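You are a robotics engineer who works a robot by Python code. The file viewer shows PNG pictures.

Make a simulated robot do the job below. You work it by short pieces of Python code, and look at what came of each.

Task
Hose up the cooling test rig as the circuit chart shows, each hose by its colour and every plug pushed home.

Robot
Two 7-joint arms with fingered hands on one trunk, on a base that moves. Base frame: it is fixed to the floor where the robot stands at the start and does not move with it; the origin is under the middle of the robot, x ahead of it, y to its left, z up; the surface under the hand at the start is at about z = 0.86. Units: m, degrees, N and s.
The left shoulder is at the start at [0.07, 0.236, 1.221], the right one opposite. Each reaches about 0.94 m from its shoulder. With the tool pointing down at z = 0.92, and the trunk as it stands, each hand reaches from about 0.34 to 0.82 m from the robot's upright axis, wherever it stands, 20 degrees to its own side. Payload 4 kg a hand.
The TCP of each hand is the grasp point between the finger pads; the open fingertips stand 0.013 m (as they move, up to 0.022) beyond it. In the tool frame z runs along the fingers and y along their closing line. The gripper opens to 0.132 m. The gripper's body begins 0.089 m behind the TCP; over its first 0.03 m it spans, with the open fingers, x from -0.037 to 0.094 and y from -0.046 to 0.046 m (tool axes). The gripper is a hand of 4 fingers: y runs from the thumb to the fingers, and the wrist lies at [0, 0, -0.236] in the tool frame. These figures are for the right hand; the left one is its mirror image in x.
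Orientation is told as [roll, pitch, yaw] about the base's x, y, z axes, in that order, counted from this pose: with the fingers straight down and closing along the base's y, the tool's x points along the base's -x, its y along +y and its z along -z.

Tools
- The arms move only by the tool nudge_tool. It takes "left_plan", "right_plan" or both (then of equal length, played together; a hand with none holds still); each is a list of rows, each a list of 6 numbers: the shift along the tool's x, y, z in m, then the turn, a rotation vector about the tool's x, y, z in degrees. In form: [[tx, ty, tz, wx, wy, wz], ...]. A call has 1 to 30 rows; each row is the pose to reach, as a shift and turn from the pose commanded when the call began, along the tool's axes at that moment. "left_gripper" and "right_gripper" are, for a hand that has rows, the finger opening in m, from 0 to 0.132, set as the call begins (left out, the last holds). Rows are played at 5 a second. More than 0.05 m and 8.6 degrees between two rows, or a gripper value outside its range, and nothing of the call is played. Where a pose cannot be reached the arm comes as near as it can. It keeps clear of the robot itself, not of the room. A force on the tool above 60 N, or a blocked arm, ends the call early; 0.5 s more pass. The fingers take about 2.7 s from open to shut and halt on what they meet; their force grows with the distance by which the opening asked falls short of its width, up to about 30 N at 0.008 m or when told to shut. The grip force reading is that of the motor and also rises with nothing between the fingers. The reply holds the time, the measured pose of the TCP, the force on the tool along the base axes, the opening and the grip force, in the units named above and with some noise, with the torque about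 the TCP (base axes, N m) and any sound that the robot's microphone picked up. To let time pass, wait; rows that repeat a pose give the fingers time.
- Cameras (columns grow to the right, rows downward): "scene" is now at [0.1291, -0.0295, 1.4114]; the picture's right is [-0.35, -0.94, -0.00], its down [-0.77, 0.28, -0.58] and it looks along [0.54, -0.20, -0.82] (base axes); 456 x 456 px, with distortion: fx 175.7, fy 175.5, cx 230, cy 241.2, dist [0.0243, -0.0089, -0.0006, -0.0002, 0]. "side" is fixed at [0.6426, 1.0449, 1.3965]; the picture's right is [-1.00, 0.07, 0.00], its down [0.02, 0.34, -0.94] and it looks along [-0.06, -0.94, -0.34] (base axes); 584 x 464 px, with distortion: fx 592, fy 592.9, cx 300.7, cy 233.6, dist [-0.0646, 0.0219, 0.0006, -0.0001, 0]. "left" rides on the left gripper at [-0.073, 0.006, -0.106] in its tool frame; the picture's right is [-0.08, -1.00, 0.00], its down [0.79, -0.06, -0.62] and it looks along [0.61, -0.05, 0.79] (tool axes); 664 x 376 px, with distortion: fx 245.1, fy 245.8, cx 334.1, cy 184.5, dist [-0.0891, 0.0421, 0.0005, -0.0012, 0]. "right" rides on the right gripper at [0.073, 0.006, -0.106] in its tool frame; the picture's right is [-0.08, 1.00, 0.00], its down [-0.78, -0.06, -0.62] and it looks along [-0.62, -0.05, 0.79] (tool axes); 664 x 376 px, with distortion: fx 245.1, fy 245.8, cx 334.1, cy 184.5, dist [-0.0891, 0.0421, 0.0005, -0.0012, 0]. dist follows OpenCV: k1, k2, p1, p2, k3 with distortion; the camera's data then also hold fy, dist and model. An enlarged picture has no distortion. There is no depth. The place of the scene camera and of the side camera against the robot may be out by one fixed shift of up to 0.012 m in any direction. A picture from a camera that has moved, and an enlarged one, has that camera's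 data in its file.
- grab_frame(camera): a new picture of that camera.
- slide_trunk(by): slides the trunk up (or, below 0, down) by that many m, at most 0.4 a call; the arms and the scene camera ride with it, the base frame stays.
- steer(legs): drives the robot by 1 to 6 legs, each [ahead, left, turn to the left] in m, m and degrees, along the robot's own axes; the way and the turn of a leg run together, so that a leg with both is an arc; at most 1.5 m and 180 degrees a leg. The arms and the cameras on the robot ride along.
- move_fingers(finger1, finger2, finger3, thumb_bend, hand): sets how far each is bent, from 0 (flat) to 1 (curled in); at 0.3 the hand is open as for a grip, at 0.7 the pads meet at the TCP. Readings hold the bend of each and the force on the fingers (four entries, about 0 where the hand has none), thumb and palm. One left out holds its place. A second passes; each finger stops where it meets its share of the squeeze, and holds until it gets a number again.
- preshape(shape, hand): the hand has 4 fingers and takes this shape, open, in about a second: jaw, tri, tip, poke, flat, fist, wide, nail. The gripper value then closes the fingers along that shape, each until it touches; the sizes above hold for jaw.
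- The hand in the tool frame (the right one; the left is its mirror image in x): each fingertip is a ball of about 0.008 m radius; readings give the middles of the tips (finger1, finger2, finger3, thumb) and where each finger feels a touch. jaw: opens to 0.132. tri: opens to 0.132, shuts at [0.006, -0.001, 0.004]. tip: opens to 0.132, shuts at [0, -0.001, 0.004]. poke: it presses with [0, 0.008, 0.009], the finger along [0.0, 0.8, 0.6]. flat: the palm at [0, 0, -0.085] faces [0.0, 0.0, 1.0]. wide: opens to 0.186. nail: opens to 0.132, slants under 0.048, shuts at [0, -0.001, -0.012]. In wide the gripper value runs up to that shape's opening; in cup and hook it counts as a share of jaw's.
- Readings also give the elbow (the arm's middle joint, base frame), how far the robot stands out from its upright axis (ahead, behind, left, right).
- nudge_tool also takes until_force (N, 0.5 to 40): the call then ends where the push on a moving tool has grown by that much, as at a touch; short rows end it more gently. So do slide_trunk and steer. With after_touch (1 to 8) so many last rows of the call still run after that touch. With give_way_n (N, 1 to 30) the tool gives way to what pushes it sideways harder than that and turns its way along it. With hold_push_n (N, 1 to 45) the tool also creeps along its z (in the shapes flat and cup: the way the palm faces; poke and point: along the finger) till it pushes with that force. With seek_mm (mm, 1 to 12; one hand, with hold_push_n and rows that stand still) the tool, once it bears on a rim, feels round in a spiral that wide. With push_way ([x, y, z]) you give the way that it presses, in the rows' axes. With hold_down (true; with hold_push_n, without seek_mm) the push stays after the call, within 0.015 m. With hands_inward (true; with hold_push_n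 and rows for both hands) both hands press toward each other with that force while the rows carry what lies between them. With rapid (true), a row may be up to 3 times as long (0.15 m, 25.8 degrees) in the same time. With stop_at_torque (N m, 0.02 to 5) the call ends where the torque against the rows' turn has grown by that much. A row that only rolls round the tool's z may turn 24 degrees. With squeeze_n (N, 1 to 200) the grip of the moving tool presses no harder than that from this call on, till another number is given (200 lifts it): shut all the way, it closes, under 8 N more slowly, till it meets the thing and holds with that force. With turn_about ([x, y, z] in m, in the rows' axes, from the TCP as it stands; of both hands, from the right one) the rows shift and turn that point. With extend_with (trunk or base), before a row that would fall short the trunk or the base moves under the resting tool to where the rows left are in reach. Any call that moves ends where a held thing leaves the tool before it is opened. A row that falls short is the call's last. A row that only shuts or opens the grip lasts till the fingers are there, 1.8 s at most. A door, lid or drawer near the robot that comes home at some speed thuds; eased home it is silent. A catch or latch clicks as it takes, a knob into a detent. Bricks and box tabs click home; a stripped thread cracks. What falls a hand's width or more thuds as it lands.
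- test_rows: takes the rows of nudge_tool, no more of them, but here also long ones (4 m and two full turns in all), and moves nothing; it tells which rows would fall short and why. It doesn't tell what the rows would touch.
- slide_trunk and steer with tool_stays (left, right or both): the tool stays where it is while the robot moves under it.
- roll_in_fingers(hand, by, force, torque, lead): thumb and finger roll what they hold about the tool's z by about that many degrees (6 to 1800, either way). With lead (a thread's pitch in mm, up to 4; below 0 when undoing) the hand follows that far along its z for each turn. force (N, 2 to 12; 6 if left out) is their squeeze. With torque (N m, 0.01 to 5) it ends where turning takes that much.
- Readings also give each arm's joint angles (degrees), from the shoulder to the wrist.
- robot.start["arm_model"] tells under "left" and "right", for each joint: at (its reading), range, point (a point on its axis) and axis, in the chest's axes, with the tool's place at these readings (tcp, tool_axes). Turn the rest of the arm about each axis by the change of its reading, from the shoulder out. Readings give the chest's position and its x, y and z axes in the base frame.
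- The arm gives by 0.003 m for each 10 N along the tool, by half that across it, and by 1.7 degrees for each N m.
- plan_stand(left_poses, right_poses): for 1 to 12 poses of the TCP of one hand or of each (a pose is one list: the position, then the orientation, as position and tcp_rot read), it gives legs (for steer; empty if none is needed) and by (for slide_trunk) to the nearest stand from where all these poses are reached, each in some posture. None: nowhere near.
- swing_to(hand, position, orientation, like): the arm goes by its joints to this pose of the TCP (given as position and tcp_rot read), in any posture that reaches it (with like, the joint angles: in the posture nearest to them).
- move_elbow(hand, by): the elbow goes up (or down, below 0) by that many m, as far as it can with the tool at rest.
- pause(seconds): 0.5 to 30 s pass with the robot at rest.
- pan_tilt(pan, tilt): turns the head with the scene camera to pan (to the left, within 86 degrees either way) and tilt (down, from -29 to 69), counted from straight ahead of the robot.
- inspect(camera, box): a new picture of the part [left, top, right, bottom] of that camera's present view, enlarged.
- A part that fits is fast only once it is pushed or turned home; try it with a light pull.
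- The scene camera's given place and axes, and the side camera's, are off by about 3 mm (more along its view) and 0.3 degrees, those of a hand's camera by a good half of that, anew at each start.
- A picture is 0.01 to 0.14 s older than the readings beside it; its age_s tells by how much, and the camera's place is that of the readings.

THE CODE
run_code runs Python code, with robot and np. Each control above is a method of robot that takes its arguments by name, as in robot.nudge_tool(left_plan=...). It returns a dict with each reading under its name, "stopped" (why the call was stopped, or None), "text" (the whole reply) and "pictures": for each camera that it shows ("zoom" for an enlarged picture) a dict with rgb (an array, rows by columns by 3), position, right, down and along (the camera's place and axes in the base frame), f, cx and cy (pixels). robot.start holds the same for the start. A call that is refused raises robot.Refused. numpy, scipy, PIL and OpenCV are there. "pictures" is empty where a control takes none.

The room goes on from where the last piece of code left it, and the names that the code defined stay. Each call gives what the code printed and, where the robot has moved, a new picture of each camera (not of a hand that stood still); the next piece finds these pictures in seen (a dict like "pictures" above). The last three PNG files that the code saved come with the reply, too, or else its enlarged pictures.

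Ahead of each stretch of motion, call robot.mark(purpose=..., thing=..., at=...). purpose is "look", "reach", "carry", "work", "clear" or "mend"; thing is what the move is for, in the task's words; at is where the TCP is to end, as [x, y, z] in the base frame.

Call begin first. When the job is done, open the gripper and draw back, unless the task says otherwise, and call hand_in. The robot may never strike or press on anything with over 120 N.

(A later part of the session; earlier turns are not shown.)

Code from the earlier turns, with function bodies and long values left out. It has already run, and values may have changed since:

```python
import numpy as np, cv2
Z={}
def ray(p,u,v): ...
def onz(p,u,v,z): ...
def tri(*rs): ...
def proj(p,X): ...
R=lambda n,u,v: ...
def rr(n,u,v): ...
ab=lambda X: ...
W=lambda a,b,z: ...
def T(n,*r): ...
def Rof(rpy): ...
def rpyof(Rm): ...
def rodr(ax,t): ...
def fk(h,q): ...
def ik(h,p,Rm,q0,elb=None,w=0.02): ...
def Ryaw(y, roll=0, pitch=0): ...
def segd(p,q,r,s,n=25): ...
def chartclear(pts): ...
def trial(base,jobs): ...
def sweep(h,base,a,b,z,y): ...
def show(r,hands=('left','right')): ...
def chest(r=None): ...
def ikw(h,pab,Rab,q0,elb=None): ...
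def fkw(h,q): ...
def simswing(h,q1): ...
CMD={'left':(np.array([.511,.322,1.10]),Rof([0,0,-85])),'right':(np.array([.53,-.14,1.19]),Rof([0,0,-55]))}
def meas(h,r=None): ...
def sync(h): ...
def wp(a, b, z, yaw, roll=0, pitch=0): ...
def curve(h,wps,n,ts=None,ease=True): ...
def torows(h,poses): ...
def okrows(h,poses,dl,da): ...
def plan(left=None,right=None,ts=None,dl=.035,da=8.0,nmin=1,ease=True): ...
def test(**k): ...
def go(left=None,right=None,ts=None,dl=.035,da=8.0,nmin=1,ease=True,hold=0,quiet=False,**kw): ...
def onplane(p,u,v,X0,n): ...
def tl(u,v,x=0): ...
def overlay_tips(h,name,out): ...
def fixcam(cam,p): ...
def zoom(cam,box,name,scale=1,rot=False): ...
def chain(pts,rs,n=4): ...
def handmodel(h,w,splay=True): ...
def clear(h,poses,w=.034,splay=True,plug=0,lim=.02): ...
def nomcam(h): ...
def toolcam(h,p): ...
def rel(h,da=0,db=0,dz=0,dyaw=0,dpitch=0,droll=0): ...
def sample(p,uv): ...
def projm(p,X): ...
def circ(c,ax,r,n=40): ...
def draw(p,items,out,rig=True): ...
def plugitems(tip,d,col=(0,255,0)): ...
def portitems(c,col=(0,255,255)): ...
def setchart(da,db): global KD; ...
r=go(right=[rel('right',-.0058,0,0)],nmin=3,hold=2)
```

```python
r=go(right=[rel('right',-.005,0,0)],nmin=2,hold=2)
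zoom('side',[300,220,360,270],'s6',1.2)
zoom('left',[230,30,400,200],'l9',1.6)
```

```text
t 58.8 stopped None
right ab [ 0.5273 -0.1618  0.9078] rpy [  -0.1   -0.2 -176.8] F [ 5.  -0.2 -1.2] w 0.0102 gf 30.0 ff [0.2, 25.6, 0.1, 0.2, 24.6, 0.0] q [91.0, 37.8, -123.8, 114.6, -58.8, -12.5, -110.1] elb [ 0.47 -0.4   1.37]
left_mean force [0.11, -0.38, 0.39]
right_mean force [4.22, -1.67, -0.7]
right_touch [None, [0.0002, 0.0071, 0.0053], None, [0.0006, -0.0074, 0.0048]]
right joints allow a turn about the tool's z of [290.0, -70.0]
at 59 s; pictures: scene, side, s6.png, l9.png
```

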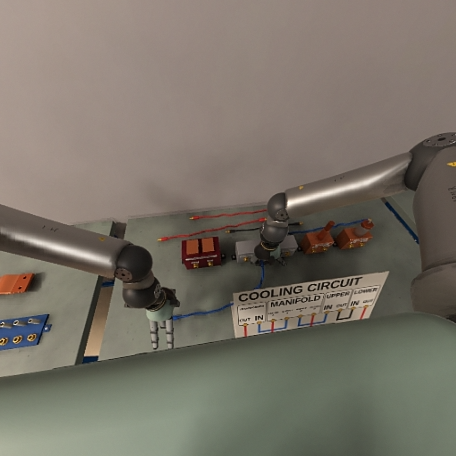

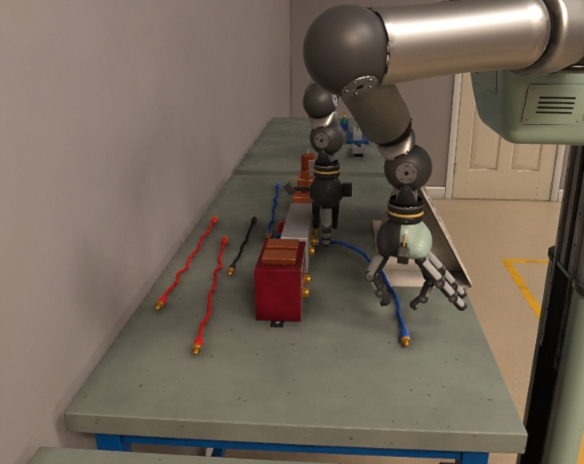

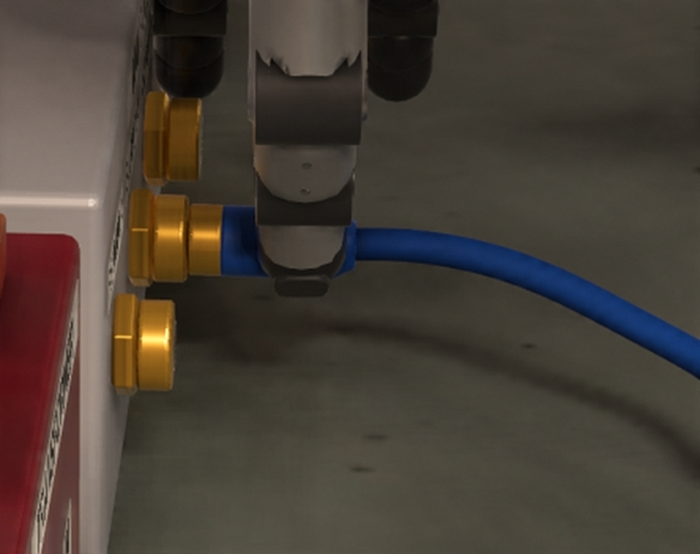

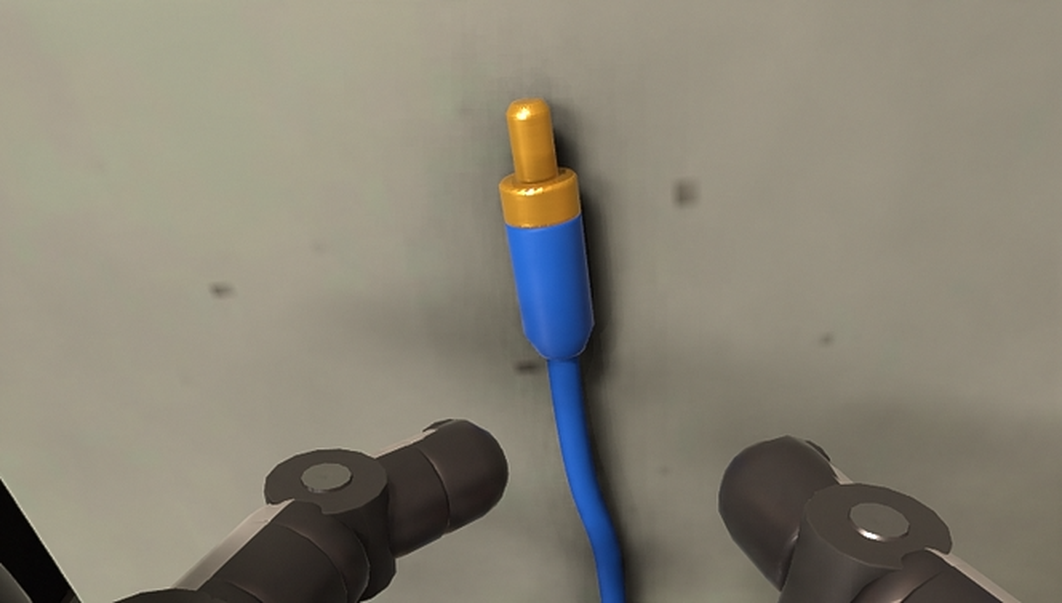

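```python
p=Z['l9'];t=toolcam('left',p)
P0,Rm=meas('left')
tip=ab(onz(p,529,105,.8675));col=ab(onz(p,538,181,.8675));rear=ab(onz(p,563,347,.8675))
d=(tip-rear)/np.linalg.norm(tip-rear);yw=np.degrees(np.arctan2(d[1],d[0]));print(tip,col,rear,yw)
tt=[P0+Rm@onz(t,u,v,P0[2]-.8675) for u,v in [(529,105),(538,181),(563,347)]];print(np.array(tt),P0)
g=(col+tt[1])/2-.0215*d;print(g)
robot.mark(purpose='mend',thing='dropped blue plug',at=list(W(g[0],g[1],.8745)))
off=CMD['left'][0]-P0;print('off',off)
r=go(left=[wp(g[0]+off[0],g[1]+off[1],.90,yw),wp(g[0]+off[0],g[1]+off[1],.8745,yw)],right=[rel('right',.002,0,0),rel('right',.002,0,0)],ts=[.5,1],nmin=6,right_gripper=.03)
zoom('left',[250,80,420,240],'l9',1.6)
```

```text
[0.3725 0.2341 0.8675] [0.3723 0.2209 0.8675] [0.3729 0.1865 0.8675] 90.40492093393858
[[0.372  0.2336 0.8674]
 [0.3718 0.2204 0.8674]
 [0.3724 0.1861 0.8676]] [0.3841 0.1913 0.9311]
[0.3722 0.1992 0.8675]
off [ 0.0009 -0.0013 -0.0011]
t 61.1 stopped None
left ab [0.3724 0.1993 0.8751] rpy [ 0.6  0.3 90.5] F [ 0.3  0.1 -0.4] w 0.032 gf 0.1 ff [0.1, 0.0, 0.1, 0.0, 0.0, 0.1] q [78.9, 35.5, -125.9, 131.9, -61.5, -33.9, 0.8] elb [0.46 0.45 1.31]
right ab [ 0.5259 -0.1624  0.9088] rpy [  -0.1   -0.2 -176.8] F [ 0.2 -0.4 -0.2] w 0.0293 gf 0.0 ff [0.1, 0.1, 0.1, 0.0, 0.0, 0.1] q [91.3, 37.9, -123.6, 114.9, -59.2, -12.2, -109.8] elb [ 0.47 -0.4   1.37]
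left joints allow a turn about the tool's z of [170.0, -170.0]
right joints allow a turn about the tool's z of [290.0, -70.0]
at 61 s; pictures: scene, right, left, side, l9.png
```

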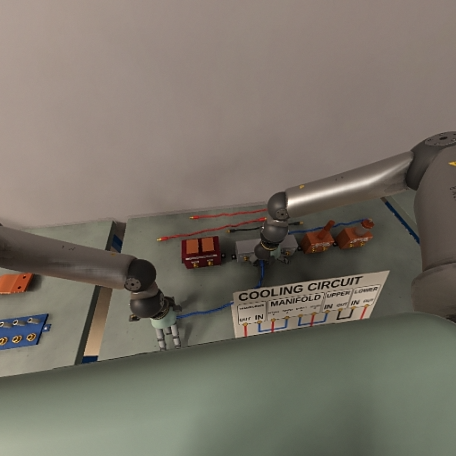

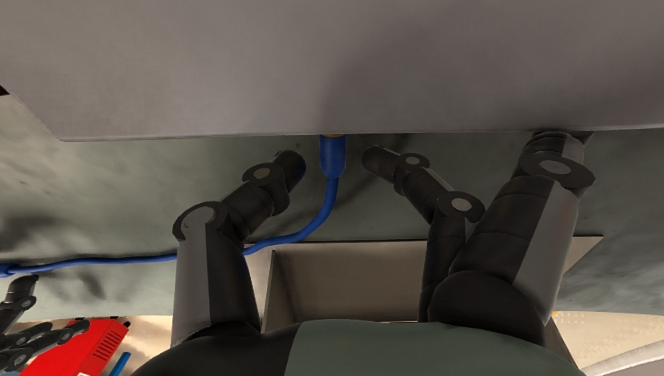

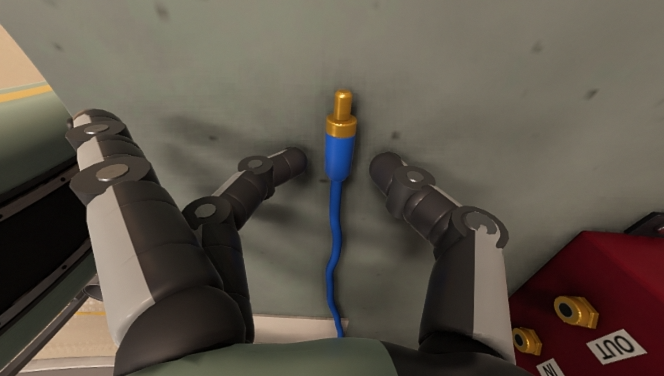

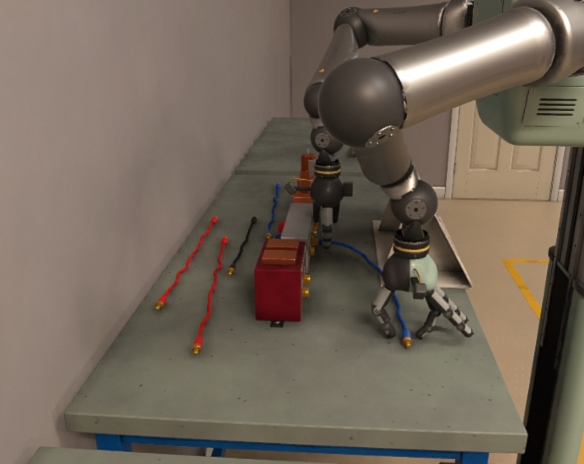

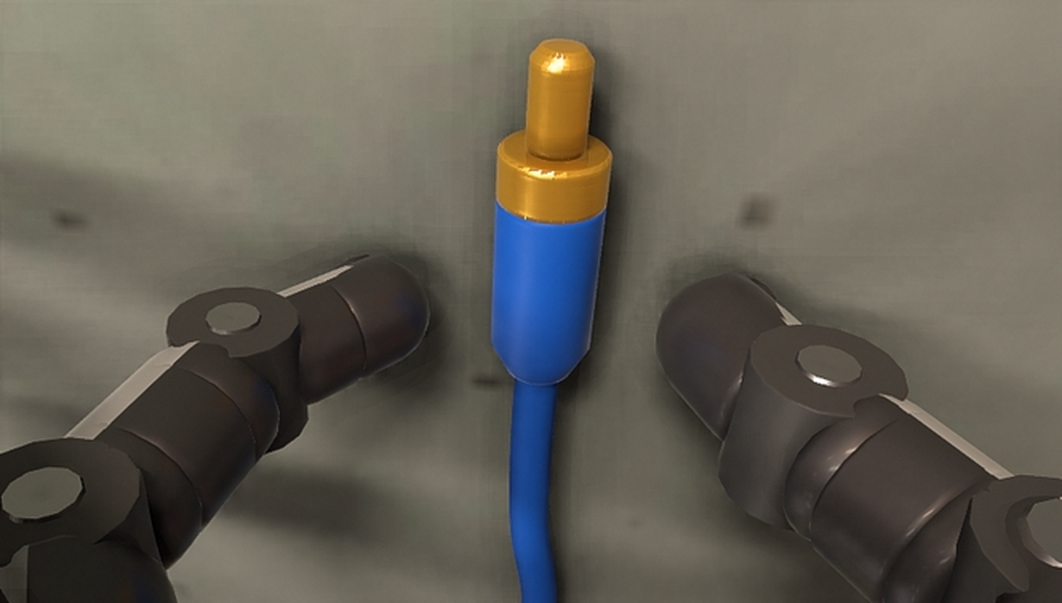

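```python
t=toolcam('left',Z['l9'])
print(np.array([onz(t,u,v,.0075) for u,v in [(563,49),(555,152),(540,370)]]))
r=go(left=[rel('left',0,.0015,-.002)],nmin=3,hold=5,left_gripper=0)
print(r['left_bend'],r['left_fingertips'])
zoom('left',[250,80,420,240],'l9',1.6)
```

```text
[[-0.0366  0.0014  0.0075]
 [-0.0233  0.0011  0.0075]
 [ 0.0127 -0.      0.0075]]
t 63.9 stopped None
left ab [0.3726 0.2011 0.8737] rpy [ 0.5  0.3 90.4] F [-0.7 -1.   5.5] w 0.009 gf 30.6 ff [0.1, 28.7, 0.0, 0.0, 27.7, 0.0] q [78.9, 36.0, -126.0, 131.9, -61.1, -34.0, 0.0] elb [0.46 0.45 1.31]
left_mean force [-0.12, -0.91, 4.78]
left_touch [None, [-0.0001, 0.0056, 0.005], None, [-0.0003, -0.0095, 0.0058]]
right_mean force [-0.1, 0.04, 0.04]
left joints allow a turn about the tool's z of [170.0, -170.0]
[0.14, 0.7, 0.14, 0.66] [[-0.023, 0.0892, -0.0011], [0.0, 0.0089, 0.0041], [0.0232, 0.0892, -0.0014], [0.0, -0.0147, 0.0029]]
at 64 s; pictures: scene, left, side, l9.png
```

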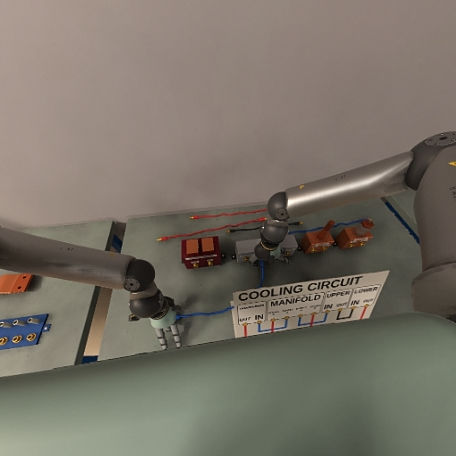

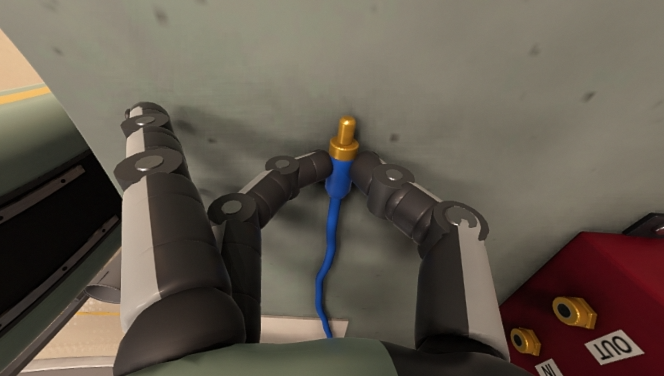

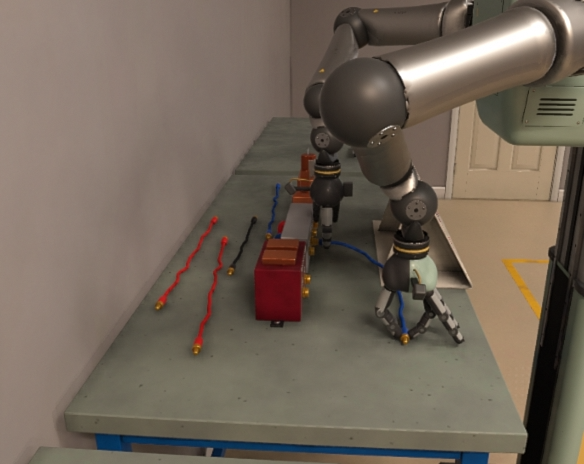

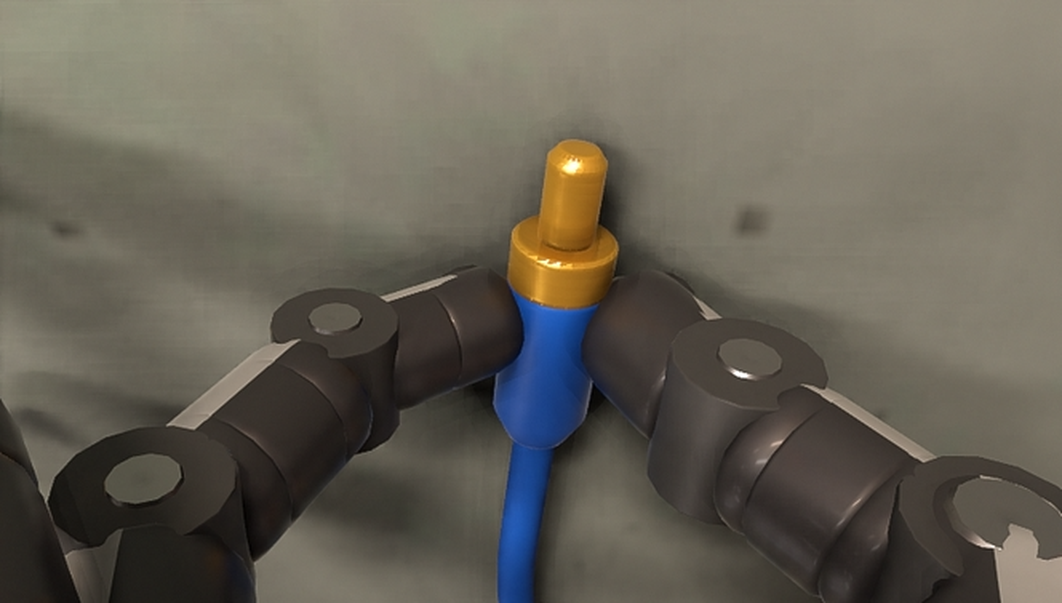

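```python
t=toolcam('left',Z['l9'])
print(np.array([onz(t,u,v,.0062) for u,v in [(577,149),(565,241),(537,433)]]))
r=go(left=[rel('left',0,0,.0008),rel('left',0.001,-.0095,.0008,-3)],ts=[.5,1],nmin=6,left_gripper=.023)
zoom('left',[250,80,420,240],'l9',1.6)
```

```text
[[-0.0244 -0.0016  0.0062]
 [-0.0109 -0.0014  0.0062]
 [ 0.0247 -0.0005  0.0062]]
t 66.7 stopped None
left ab [0.3723 0.1935 0.8751] rpy [ 0.1  0.3 87.3] F [-0.4  0.6  3. ] w 0.0234 gf 0.1 ff [0.1, 0.4, 0.0, 0.0, 2.5, 0.0] q [78.7, 33.8, -125.6, 131.7, -62.0, -34.3, -0.5] elb [0.47 0.44 1.3 ]
left_touch [None, [-0.0026, 0.0216, 0.0152], None, [-0.0016, -0.0241, 0.0151]]
left joints allow a turn about the tool's z of [170.0, -170.0]
at 67 s; pictures: scene, left, side, l9.png
```

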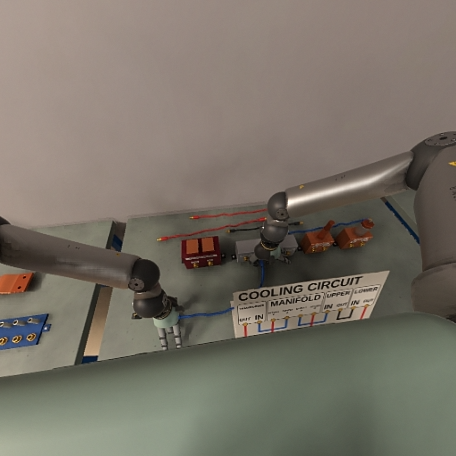

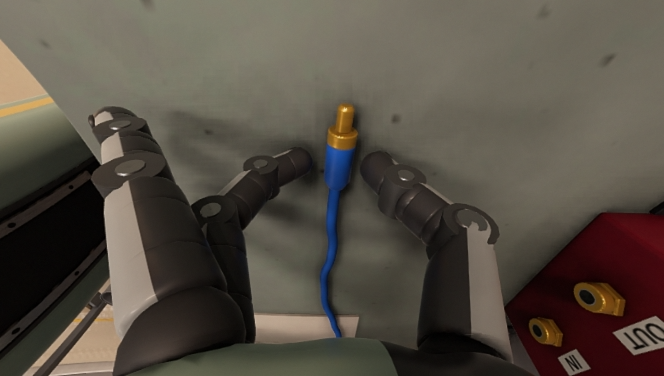

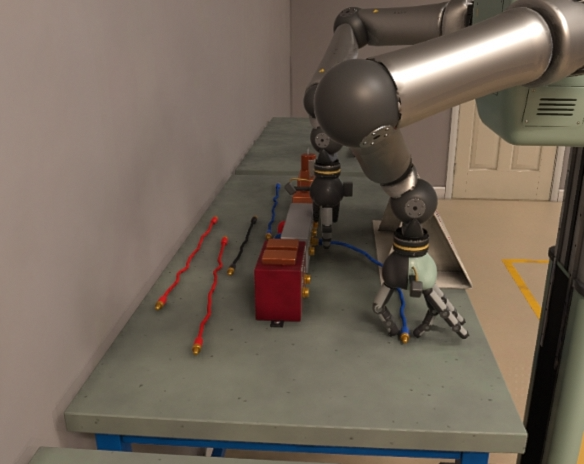

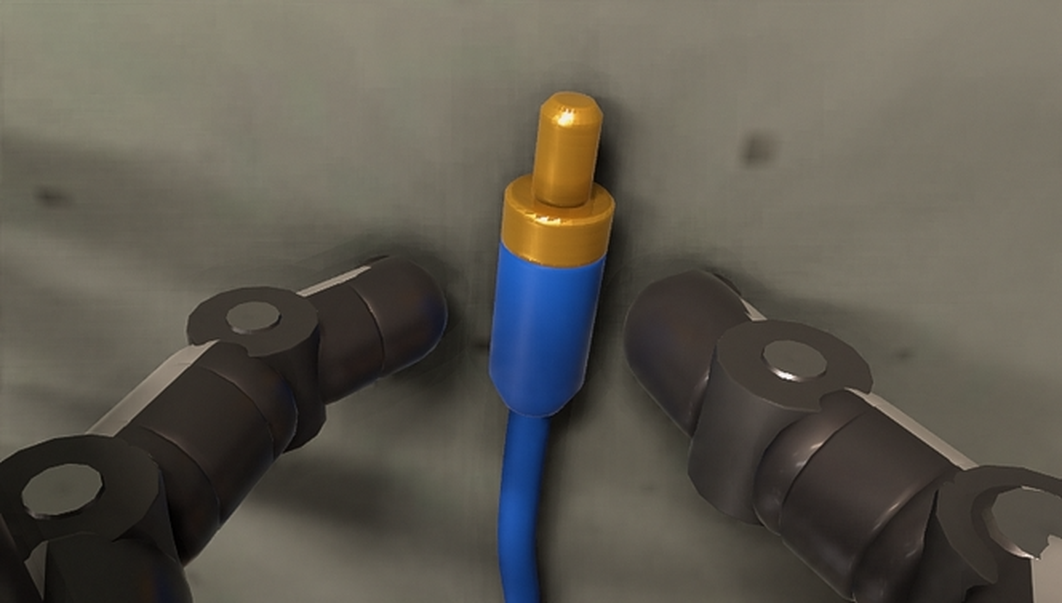

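```python
t=toolcam('left',Z['l9'])
print(np.array([onz(t,u,v,.0075) for u,v in [(572,102),(559,198),(535,403)]]))
r=go(left=[rel('left',0,-.004,.0012,-1.5)],nmin=2,quiet=True)
r=go(left=[rel('left',0,0,-.0016)],nmin=3,hold=4,left_gripper=0)
print(r['left_bend'],r['left_fingertips'])
zoom('left',[250,80,420,240],'l9',1.6)
```

```text
[[-0.0301 -0.0004  0.0075]
 [-0.0167 -0.0001  0.0075]
 [ 0.0194  0.0002  0.0075]]
left joints allow a turn about the tool's z of [170.0, -170.0]
t 69.6 stopped None
left ab [0.3738 0.1877 0.8749] rpy [ 0.1  0.3 86.1] F [-0.2  0.5  2.6] w 0.0087 gf 30.6 ff [0.0, 28.5, 0.0, 0.0, 26.9, 0.1] q [78.6, 32.8, -125.4, 131.5, -62.4, -34.0, -0.9] elb [0.47 0.43 1.3 ]
left_mean force [0.11, -0.06, 1.88]
left_touch [None, [0.0004, 0.0071, 0.0054], None, [0.0005, -0.0074, 0.0042]]
right_mean force [-0.23, 0.21, 0.15]
left joints allow a turn about the tool's z of [170.0, -180.0]
[0.26, 0.68, 0.26, 0.68] [[-0.0229, 0.0783, 0.004], [-0.0002, 0.0126, 0.0047], [0.023, 0.077, 0.0035], [0.0, -0.0116, 0.0032]]
at 70 s; pictures: scene, left, side, l9.png
```

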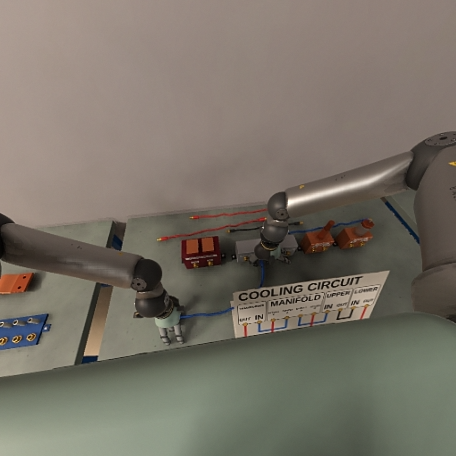

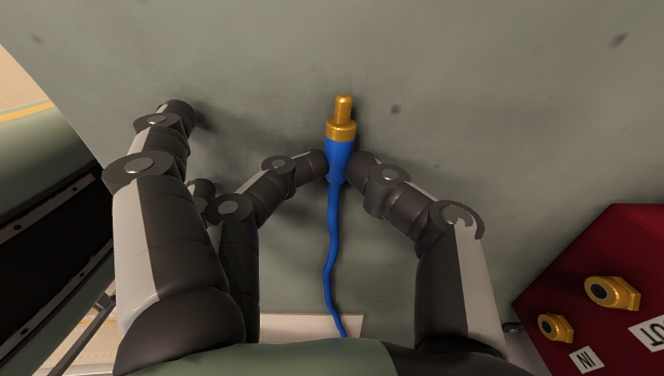

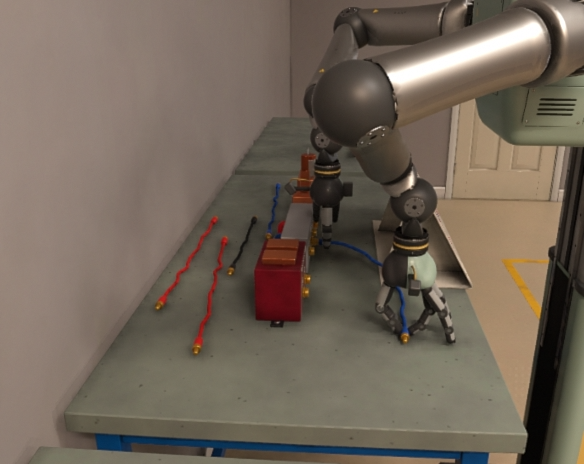

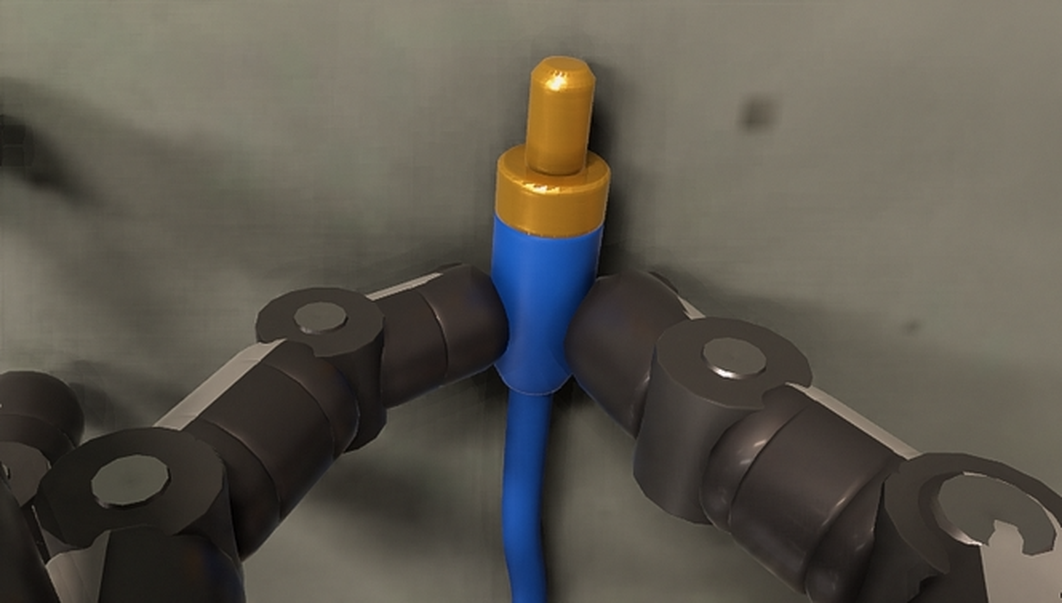

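```python
tL=toolcam('left',Z['l9']);print(np.array([onz(tL,u,v,.0074) for u,v in [(564,66),(555,167),(531,380)]]))
robot.mark(purpose='carry',thing='blue hose to TRANSFORMER IN',at=list(W(.495,.046,.9085)))
Lw=[wp(.385,.187,.90,80),wp(.45,.165,.915,48),wp(.485,.115,.915,20)]
C=plan(left=Lw,dl=.014,da=5);clear('left',C['left'],w=.012,plug=-1)
r=go(left=Lw,dl=.014,da=5,hold=3)
print(r['left_moment'],r['left_bend'],r['left_fingertips'])
```

```text
[[-0.0346  0.0011  0.0074]
 [-0.0212  0.0009  0.0074]
 [ 0.0147  0.0013  0.0074]]
left clear: {}
t 73.7 stopped None
left ab [0.4828 0.117  0.9159] rpy [-0.1  0.2 20.1] F [ 0.6  0.8 -0.6] w 0.0086 gf 30.1 ff [0.0, 26.5, 0.1, 0.0, 24.5, 0.0] q [90.4, 20.6, -121.0, 117.2, -61.8, -13.3, -66.8] elb [0.51 0.36 1.37]
left_mean force [0.06, 0.31, -0.1]
left_touch [None, [0.0005, 0.0074, 0.0057], None, [0.0003, -0.0075, 0.0061]]
right_mean force [-0.43, 0.2, 0.12]
left joints allow a turn about the tool's z of [110.0, -240.0]
[-0.03, -0.02, -0.02] [0.26, 0.68, 0.26, 0.68] [[-0.0229, 0.0783, 0.004], [-0.0002, 0.0126, 0.0047], [0.023, 0.077, 0.0035], [0.0, -0.0116, 0.0032]]
at 74 s; pictures: scene, left, side
```

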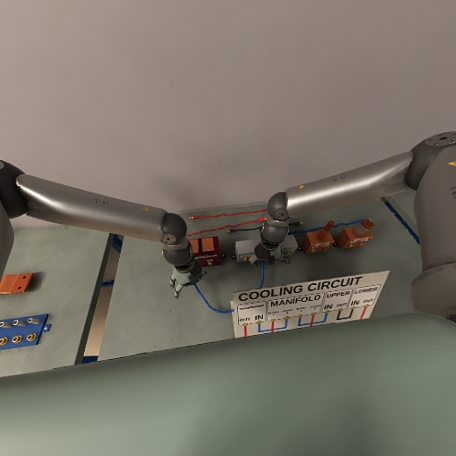

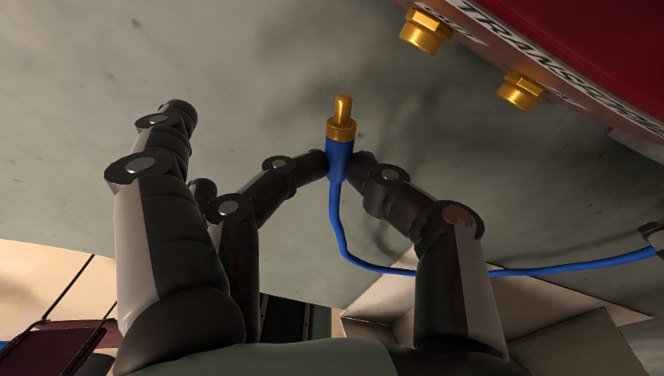

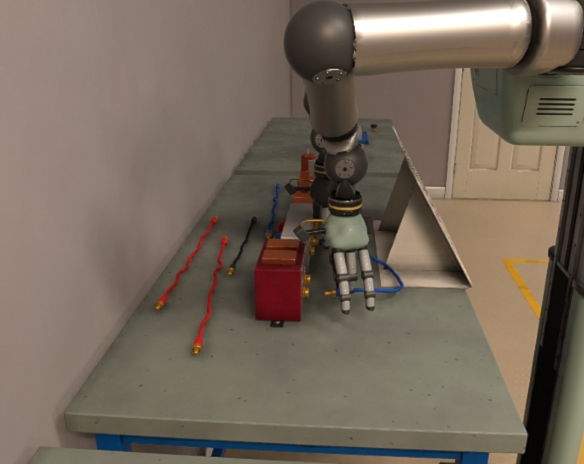

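```python
Z['l10']=zoom('left',[380,0,570,130],'l10',1.6)
Lw=[wp(.493,.08,.912,7),wp(.496,.0455,.9085,0)]
r=go(left=Lw,dl=.010,da=4,hold=4)
print(r['left_moment'],r['left_bend'],r['left_fingertips'])
zoom('left',[270,20,420,180],'l11',2)
zoom('side',[285,235,420,320],'s6',2)
```

```text
t 76.8 stopped None
left ab [0.4946 0.0464 0.9103] rpy [-0.2  0.1  0. ] F [0.1 0.1 0.1] w 0.0087 gf 30.1 ff [0.0, 25.1, 0.0, 0.0, 23.7, 0.1] q [89.5, 8.8, -119.7, 108.1, -61.4, -9.5, -83.1] elb [0.53 0.29 1.36]
left_mean force [0.23, 0.35, -0.25]
left_touch [None, [-0.0002, 0.0076, 0.006], None, [-0.0004, -0.006, 0.0056]]
right_mean force [0.27, -0.23, 0.08]
left joints allow a turn about the tool's z of [100.0, -260.0]
[0.02, -0.03, 0.01] [0.26, 0.68, 0.26, 0.68] [[-0.0229, 0.0783, 0.004], [-0.0002, 0.0126, 0.0047], [0.023, 0.077, 0.0035], [0.0, -0.0116, 0.0032]]
at 77 s; pictures: scene, left, side, l10.png, l11.png, s6.png
```

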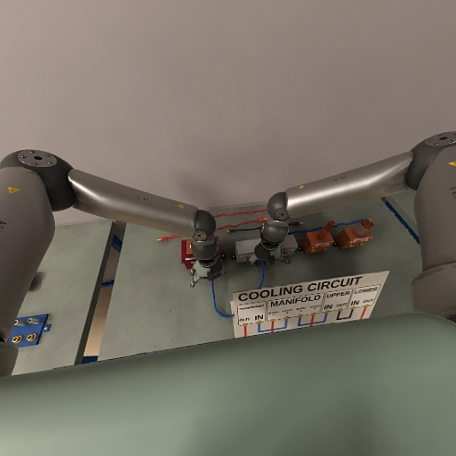

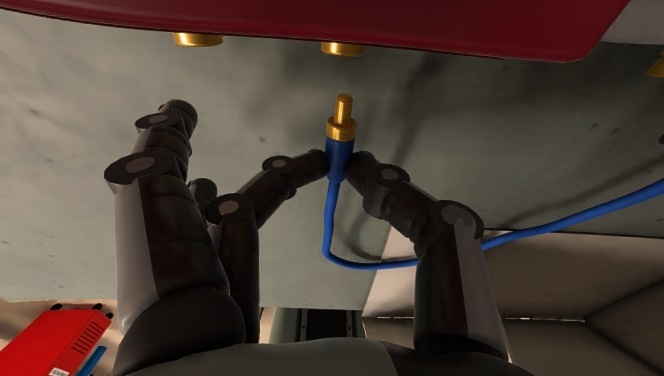

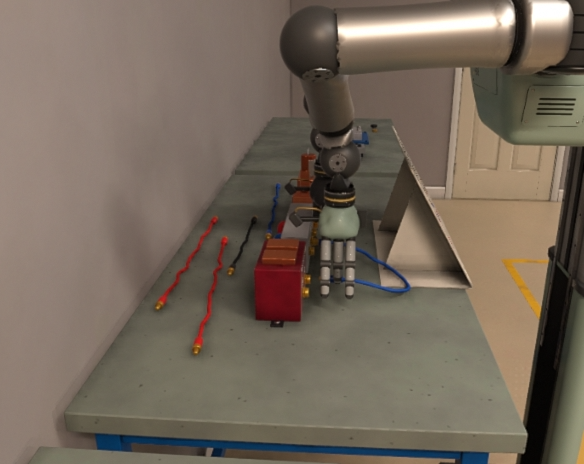

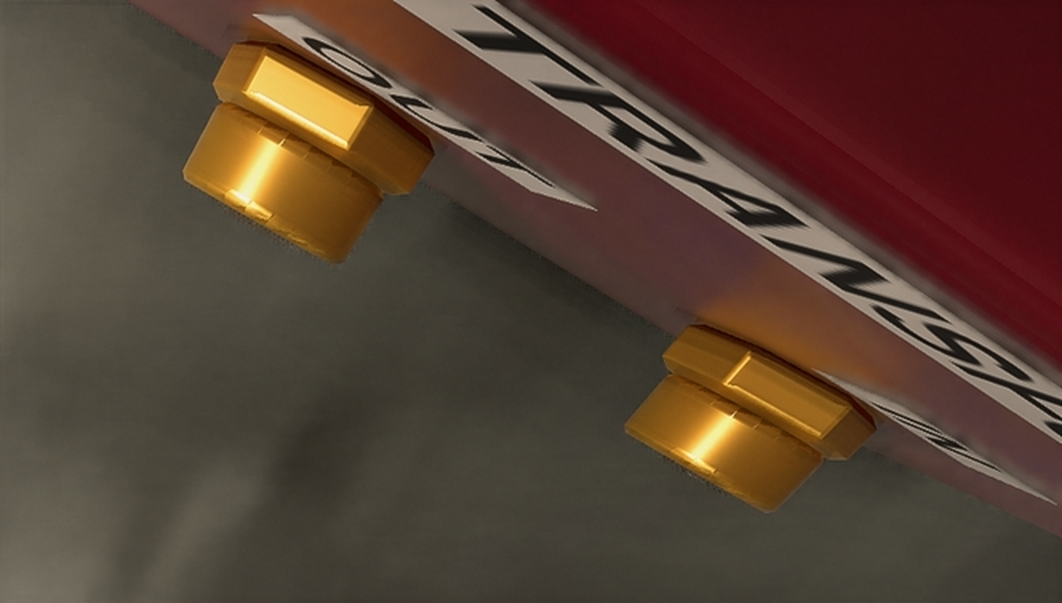

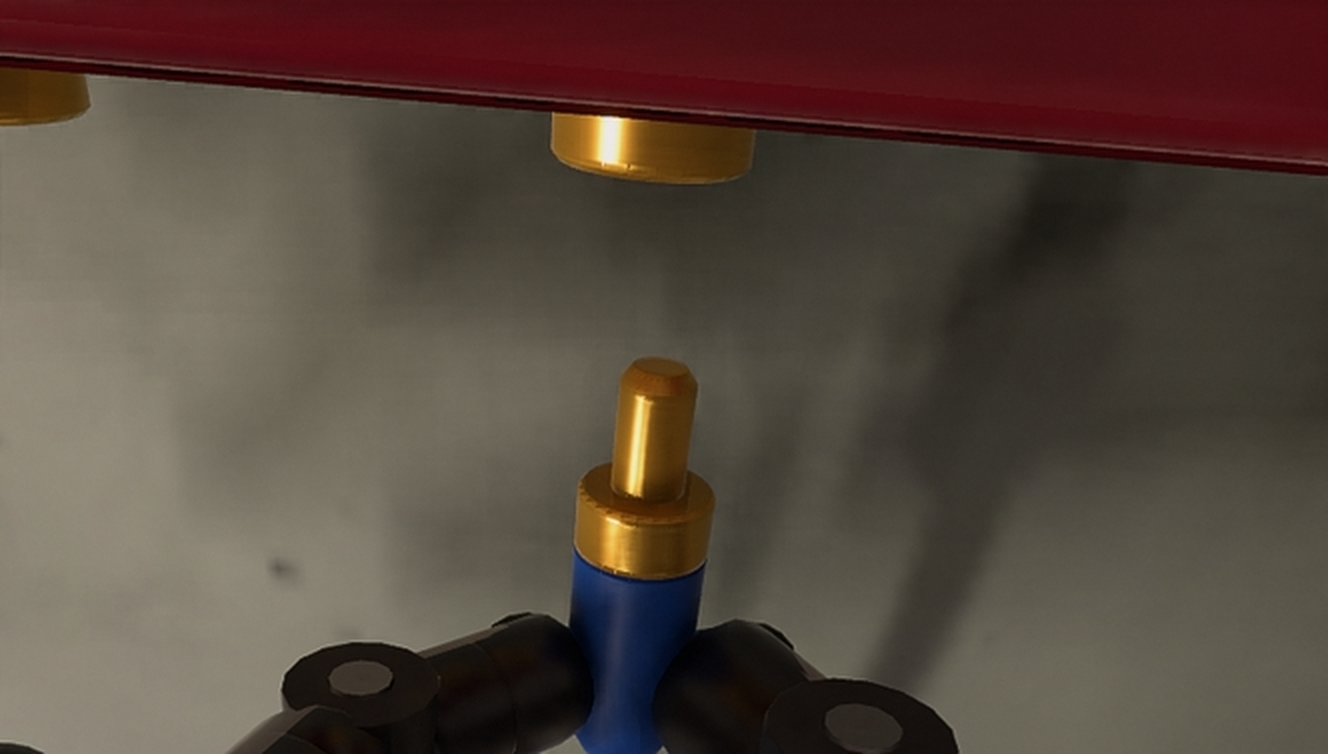

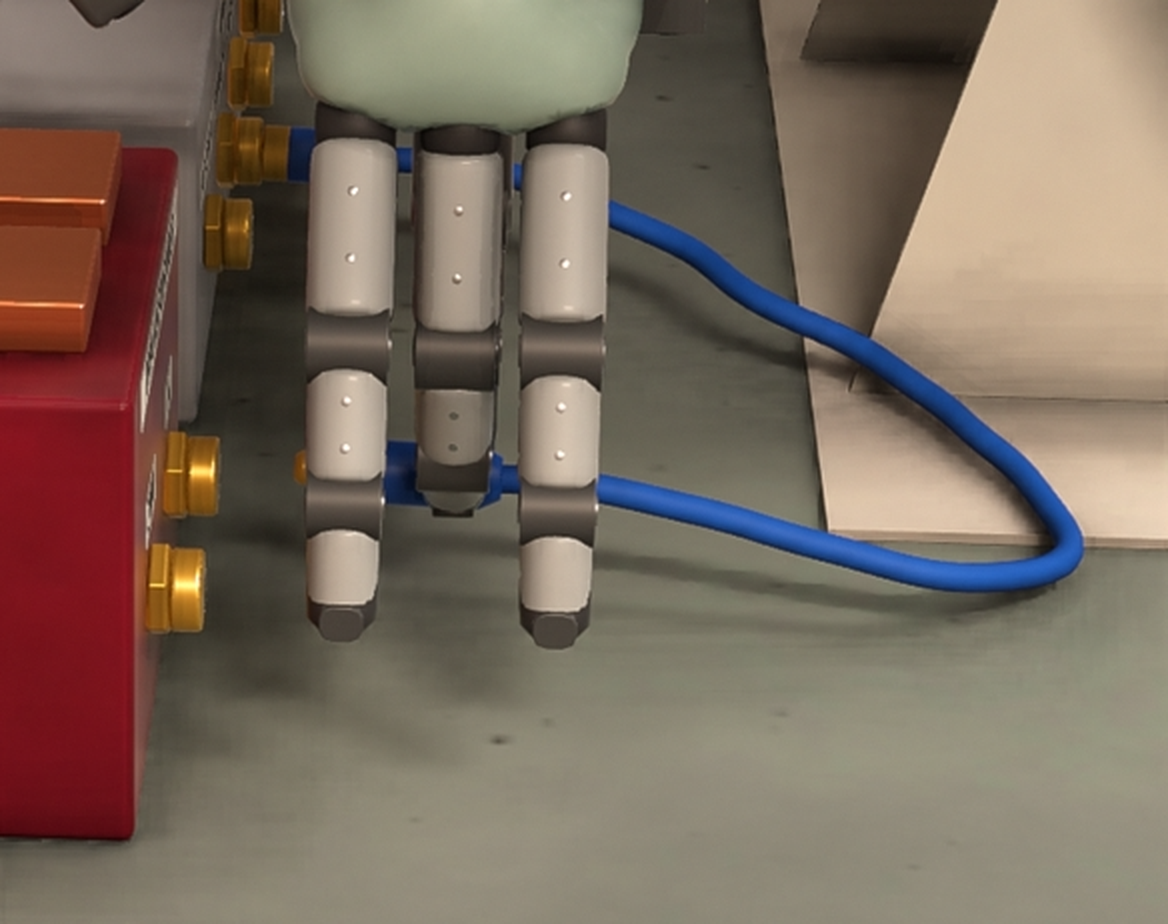

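```python
p=Z['l11'];t=toolcam('left',p)
print('tool',np.array([onz(t,u,v,.0074) for u,v in [(661,368),(648,490)]]))
tip=ab(onz(p,661,368,.9035));col=ab(onz(p,648,490,.9032));print(tip,col)
e1,e2=ab(onz(p,551,140,.9005)),ab(onz(p,753,158,.9005));print(e1,e2,(e1+e2)/2,ab(onz(p,652,183,.909)))
nb=np.array([0,1.,0])
s=Z['s6']
pt=onplane(s,296,467,[0,.045,0],nb);pr=onplane(s,495,478,[0,.045,0],nb);pp=onplane(s,219,477,[0,.045,0],nb);print(pt,pr,pp,np.degrees(np.arctan2(pt[2]-pr[2],pt[0]-pr[0])))
print('T_OUT,T_IN',ab(onz(Z['l10'],257,222,.9005)),ab(onz(Z['l10'],697,471,.9005)))
```

```text
tool [[-0.0349  0.0007  0.0074]
 [-0.0217  0.0007  0.0074]]
[0.5289 0.0458 0.9035] [0.5156 0.0458 0.9032]
[0.5479 0.0579 0.9005] [0.5478 0.039  0.9005] [0.5478 0.0484 0.9005] [0.5465 0.0486 0.909 ]
[0.5301 0.045  0.9057] [0.4841 0.045  0.9045] [0.548  0.045  0.9026] 1.5272163990384706
T_OUT,T_IN [0.5479 0.1096 0.9005] [0.5484 0.048  0.9005]
at 77 s; pictures: none, as the robot has not moved
```

```python
robot.mark(purpose='work',thing='blue plug into TRANSFORMER IN',at=list(W(.527,.049,.9085)))
r=go(left=[rel('left',.012,.0026,-.0018),rel('left',.0365,.0026,-.0018)],ts=[.3,1],nmin=12,ease=False,until_force=15)
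print(r['left_moment'],r['left_fingertips'])
zoom('side',[290,260,350,310],'s6',1.6)
```

```text
t 79.2 stopped stopped in row 10 (left hand): the held thing left the tool; the commanded pose is now the measured one
left ab [0.5211 0.0485 0.9082] rpy [-0.2  0.1  0. ] F [ 0.   0.  -0.4] w 0.0004 gf 14.2 ff [0.1, 0.1, 0.1, 0.0, 0.0, 0.0] q [89.7, 9.3, -119.9, 103.9, -60.6, -7.3, -87.3] elb [0.52 0.3  1.36]
left joints allow a turn about the tool's z of [100.0, -270.0]
stopped in row 10 (left hand) the held thing left the tool; the commanded pose is now the measured one
[0.03, -0.02, 0.02] [[-0.0232, 0.1015, -0.0111], [0.0, 0.0066, 0.0055], [0.0224, 0.102, -0.0106], [-0.0006, -0.0093, 0.0045]]
at 80 s; pictures: scene, left, side, s6.png
```

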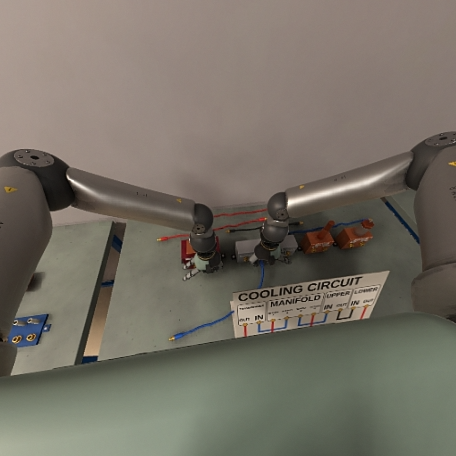

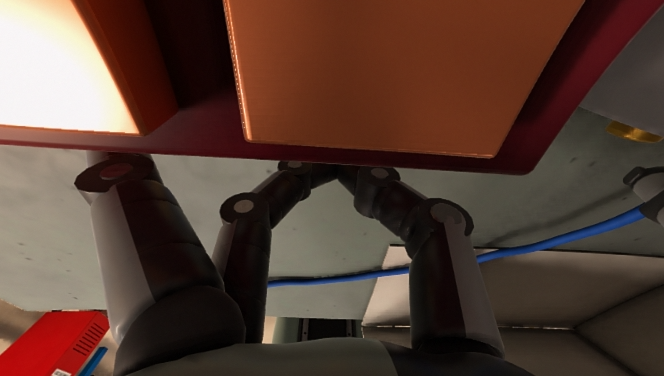

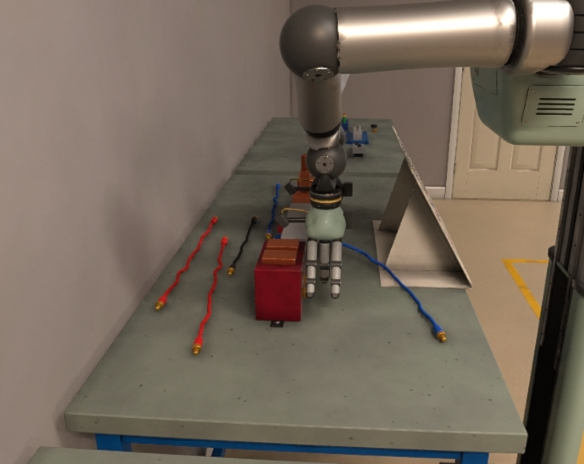

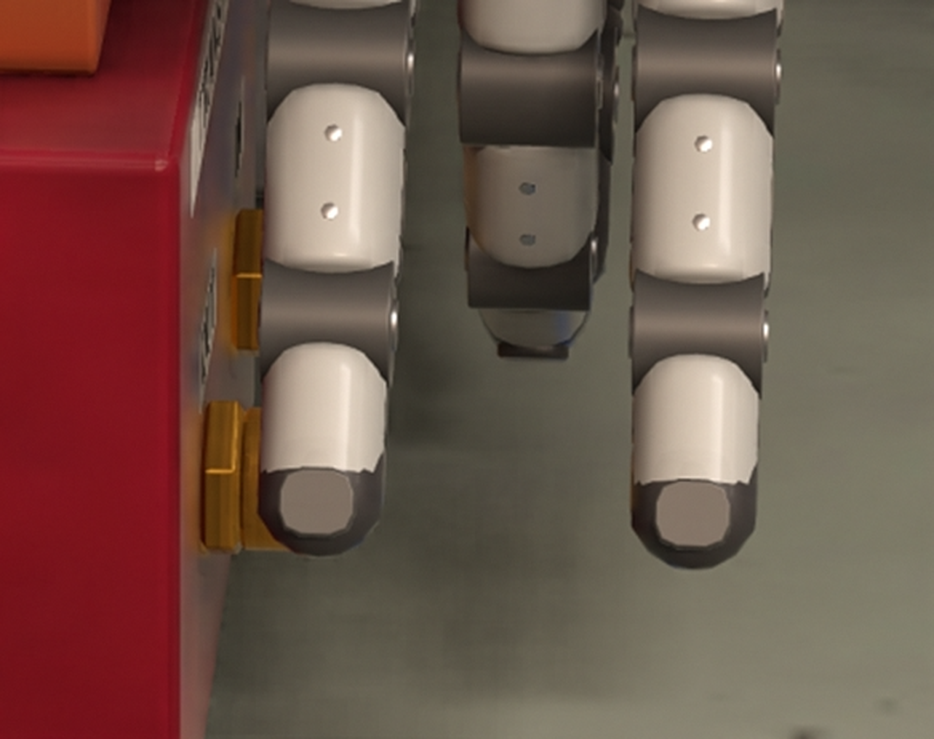

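```python
zoom('side',[370,240,480,360],'s8',2)
zoom('scene',[150,280,260,355],'c8',1.6)
print(ab(onz(seen['side'],443,338,.8675)),ab(onz(seen['side'],435,325,.8675)))
print(robot.plan_stand(left_poses=[list(W(.30,.17,.86))+list(rpyof(Ryaw(105))),list(W(.527,.049,.89))+list(rpyof(Ryaw(0)))])['text'])
for y in (105,-75):
  for base in [(.104,.028,1.38),(.104,.028,1.45),(.04,.028,1.38),(-.02,0,1.38)]:
    q,ep,er,pp=ik('left',np.array([.30,.17,.86])-np.array(base),Rof([0,0,y]),np.array([70,40,-120,130,-60,-30,140 if y<0 else 0.]),elb=np.array([.3,.45,0]));print(y,base,np.round(q),round(ep,4),round(er,1))
```

```text
[0.3046 0.1992 0.8675] [0.3123 0.1527 0.8675]
legs: []
by: 0.0
105 (0.104, 0.028, 1.38) [  70.   26. -126.  134.  -68.  -44.   30.] 0.0 0.0
105 (0.104, 0.028, 1.45) [  64.   27. -131.  122.  -53.  -46.   13.] 0.0 0.0
105 (0.04, 0.028, 1.38) [  75.   29. -124.  128.  -63.  -35.   19.] 0.0 0.0
105 (-0.02, 0, 1.38) [  81.   35. -125.  122.  -58.  -27.    6.] 0.0 0.0
-75 (0.104, 0.028, 1.38) [ 16.  47. -67. 131. -83. -57. 171.] 0.0227 5.7
-75 (0.104, 0.028, 1.45) [ 17.  39. -72. 119. -83. -62. 171.] 0.0004 0.1
-75 (0.04, 0.028, 1.38) [ 30.  45. -72. 124. -83. -47. 171.] 0.0205 5.1
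-75 (-0.02, 0, 1.38) [ 43.  45. -78. 118. -83. -38. 171.] 0.0086 2.1
at 80 s; pictures: scene, side, s8.png, c8.png
```

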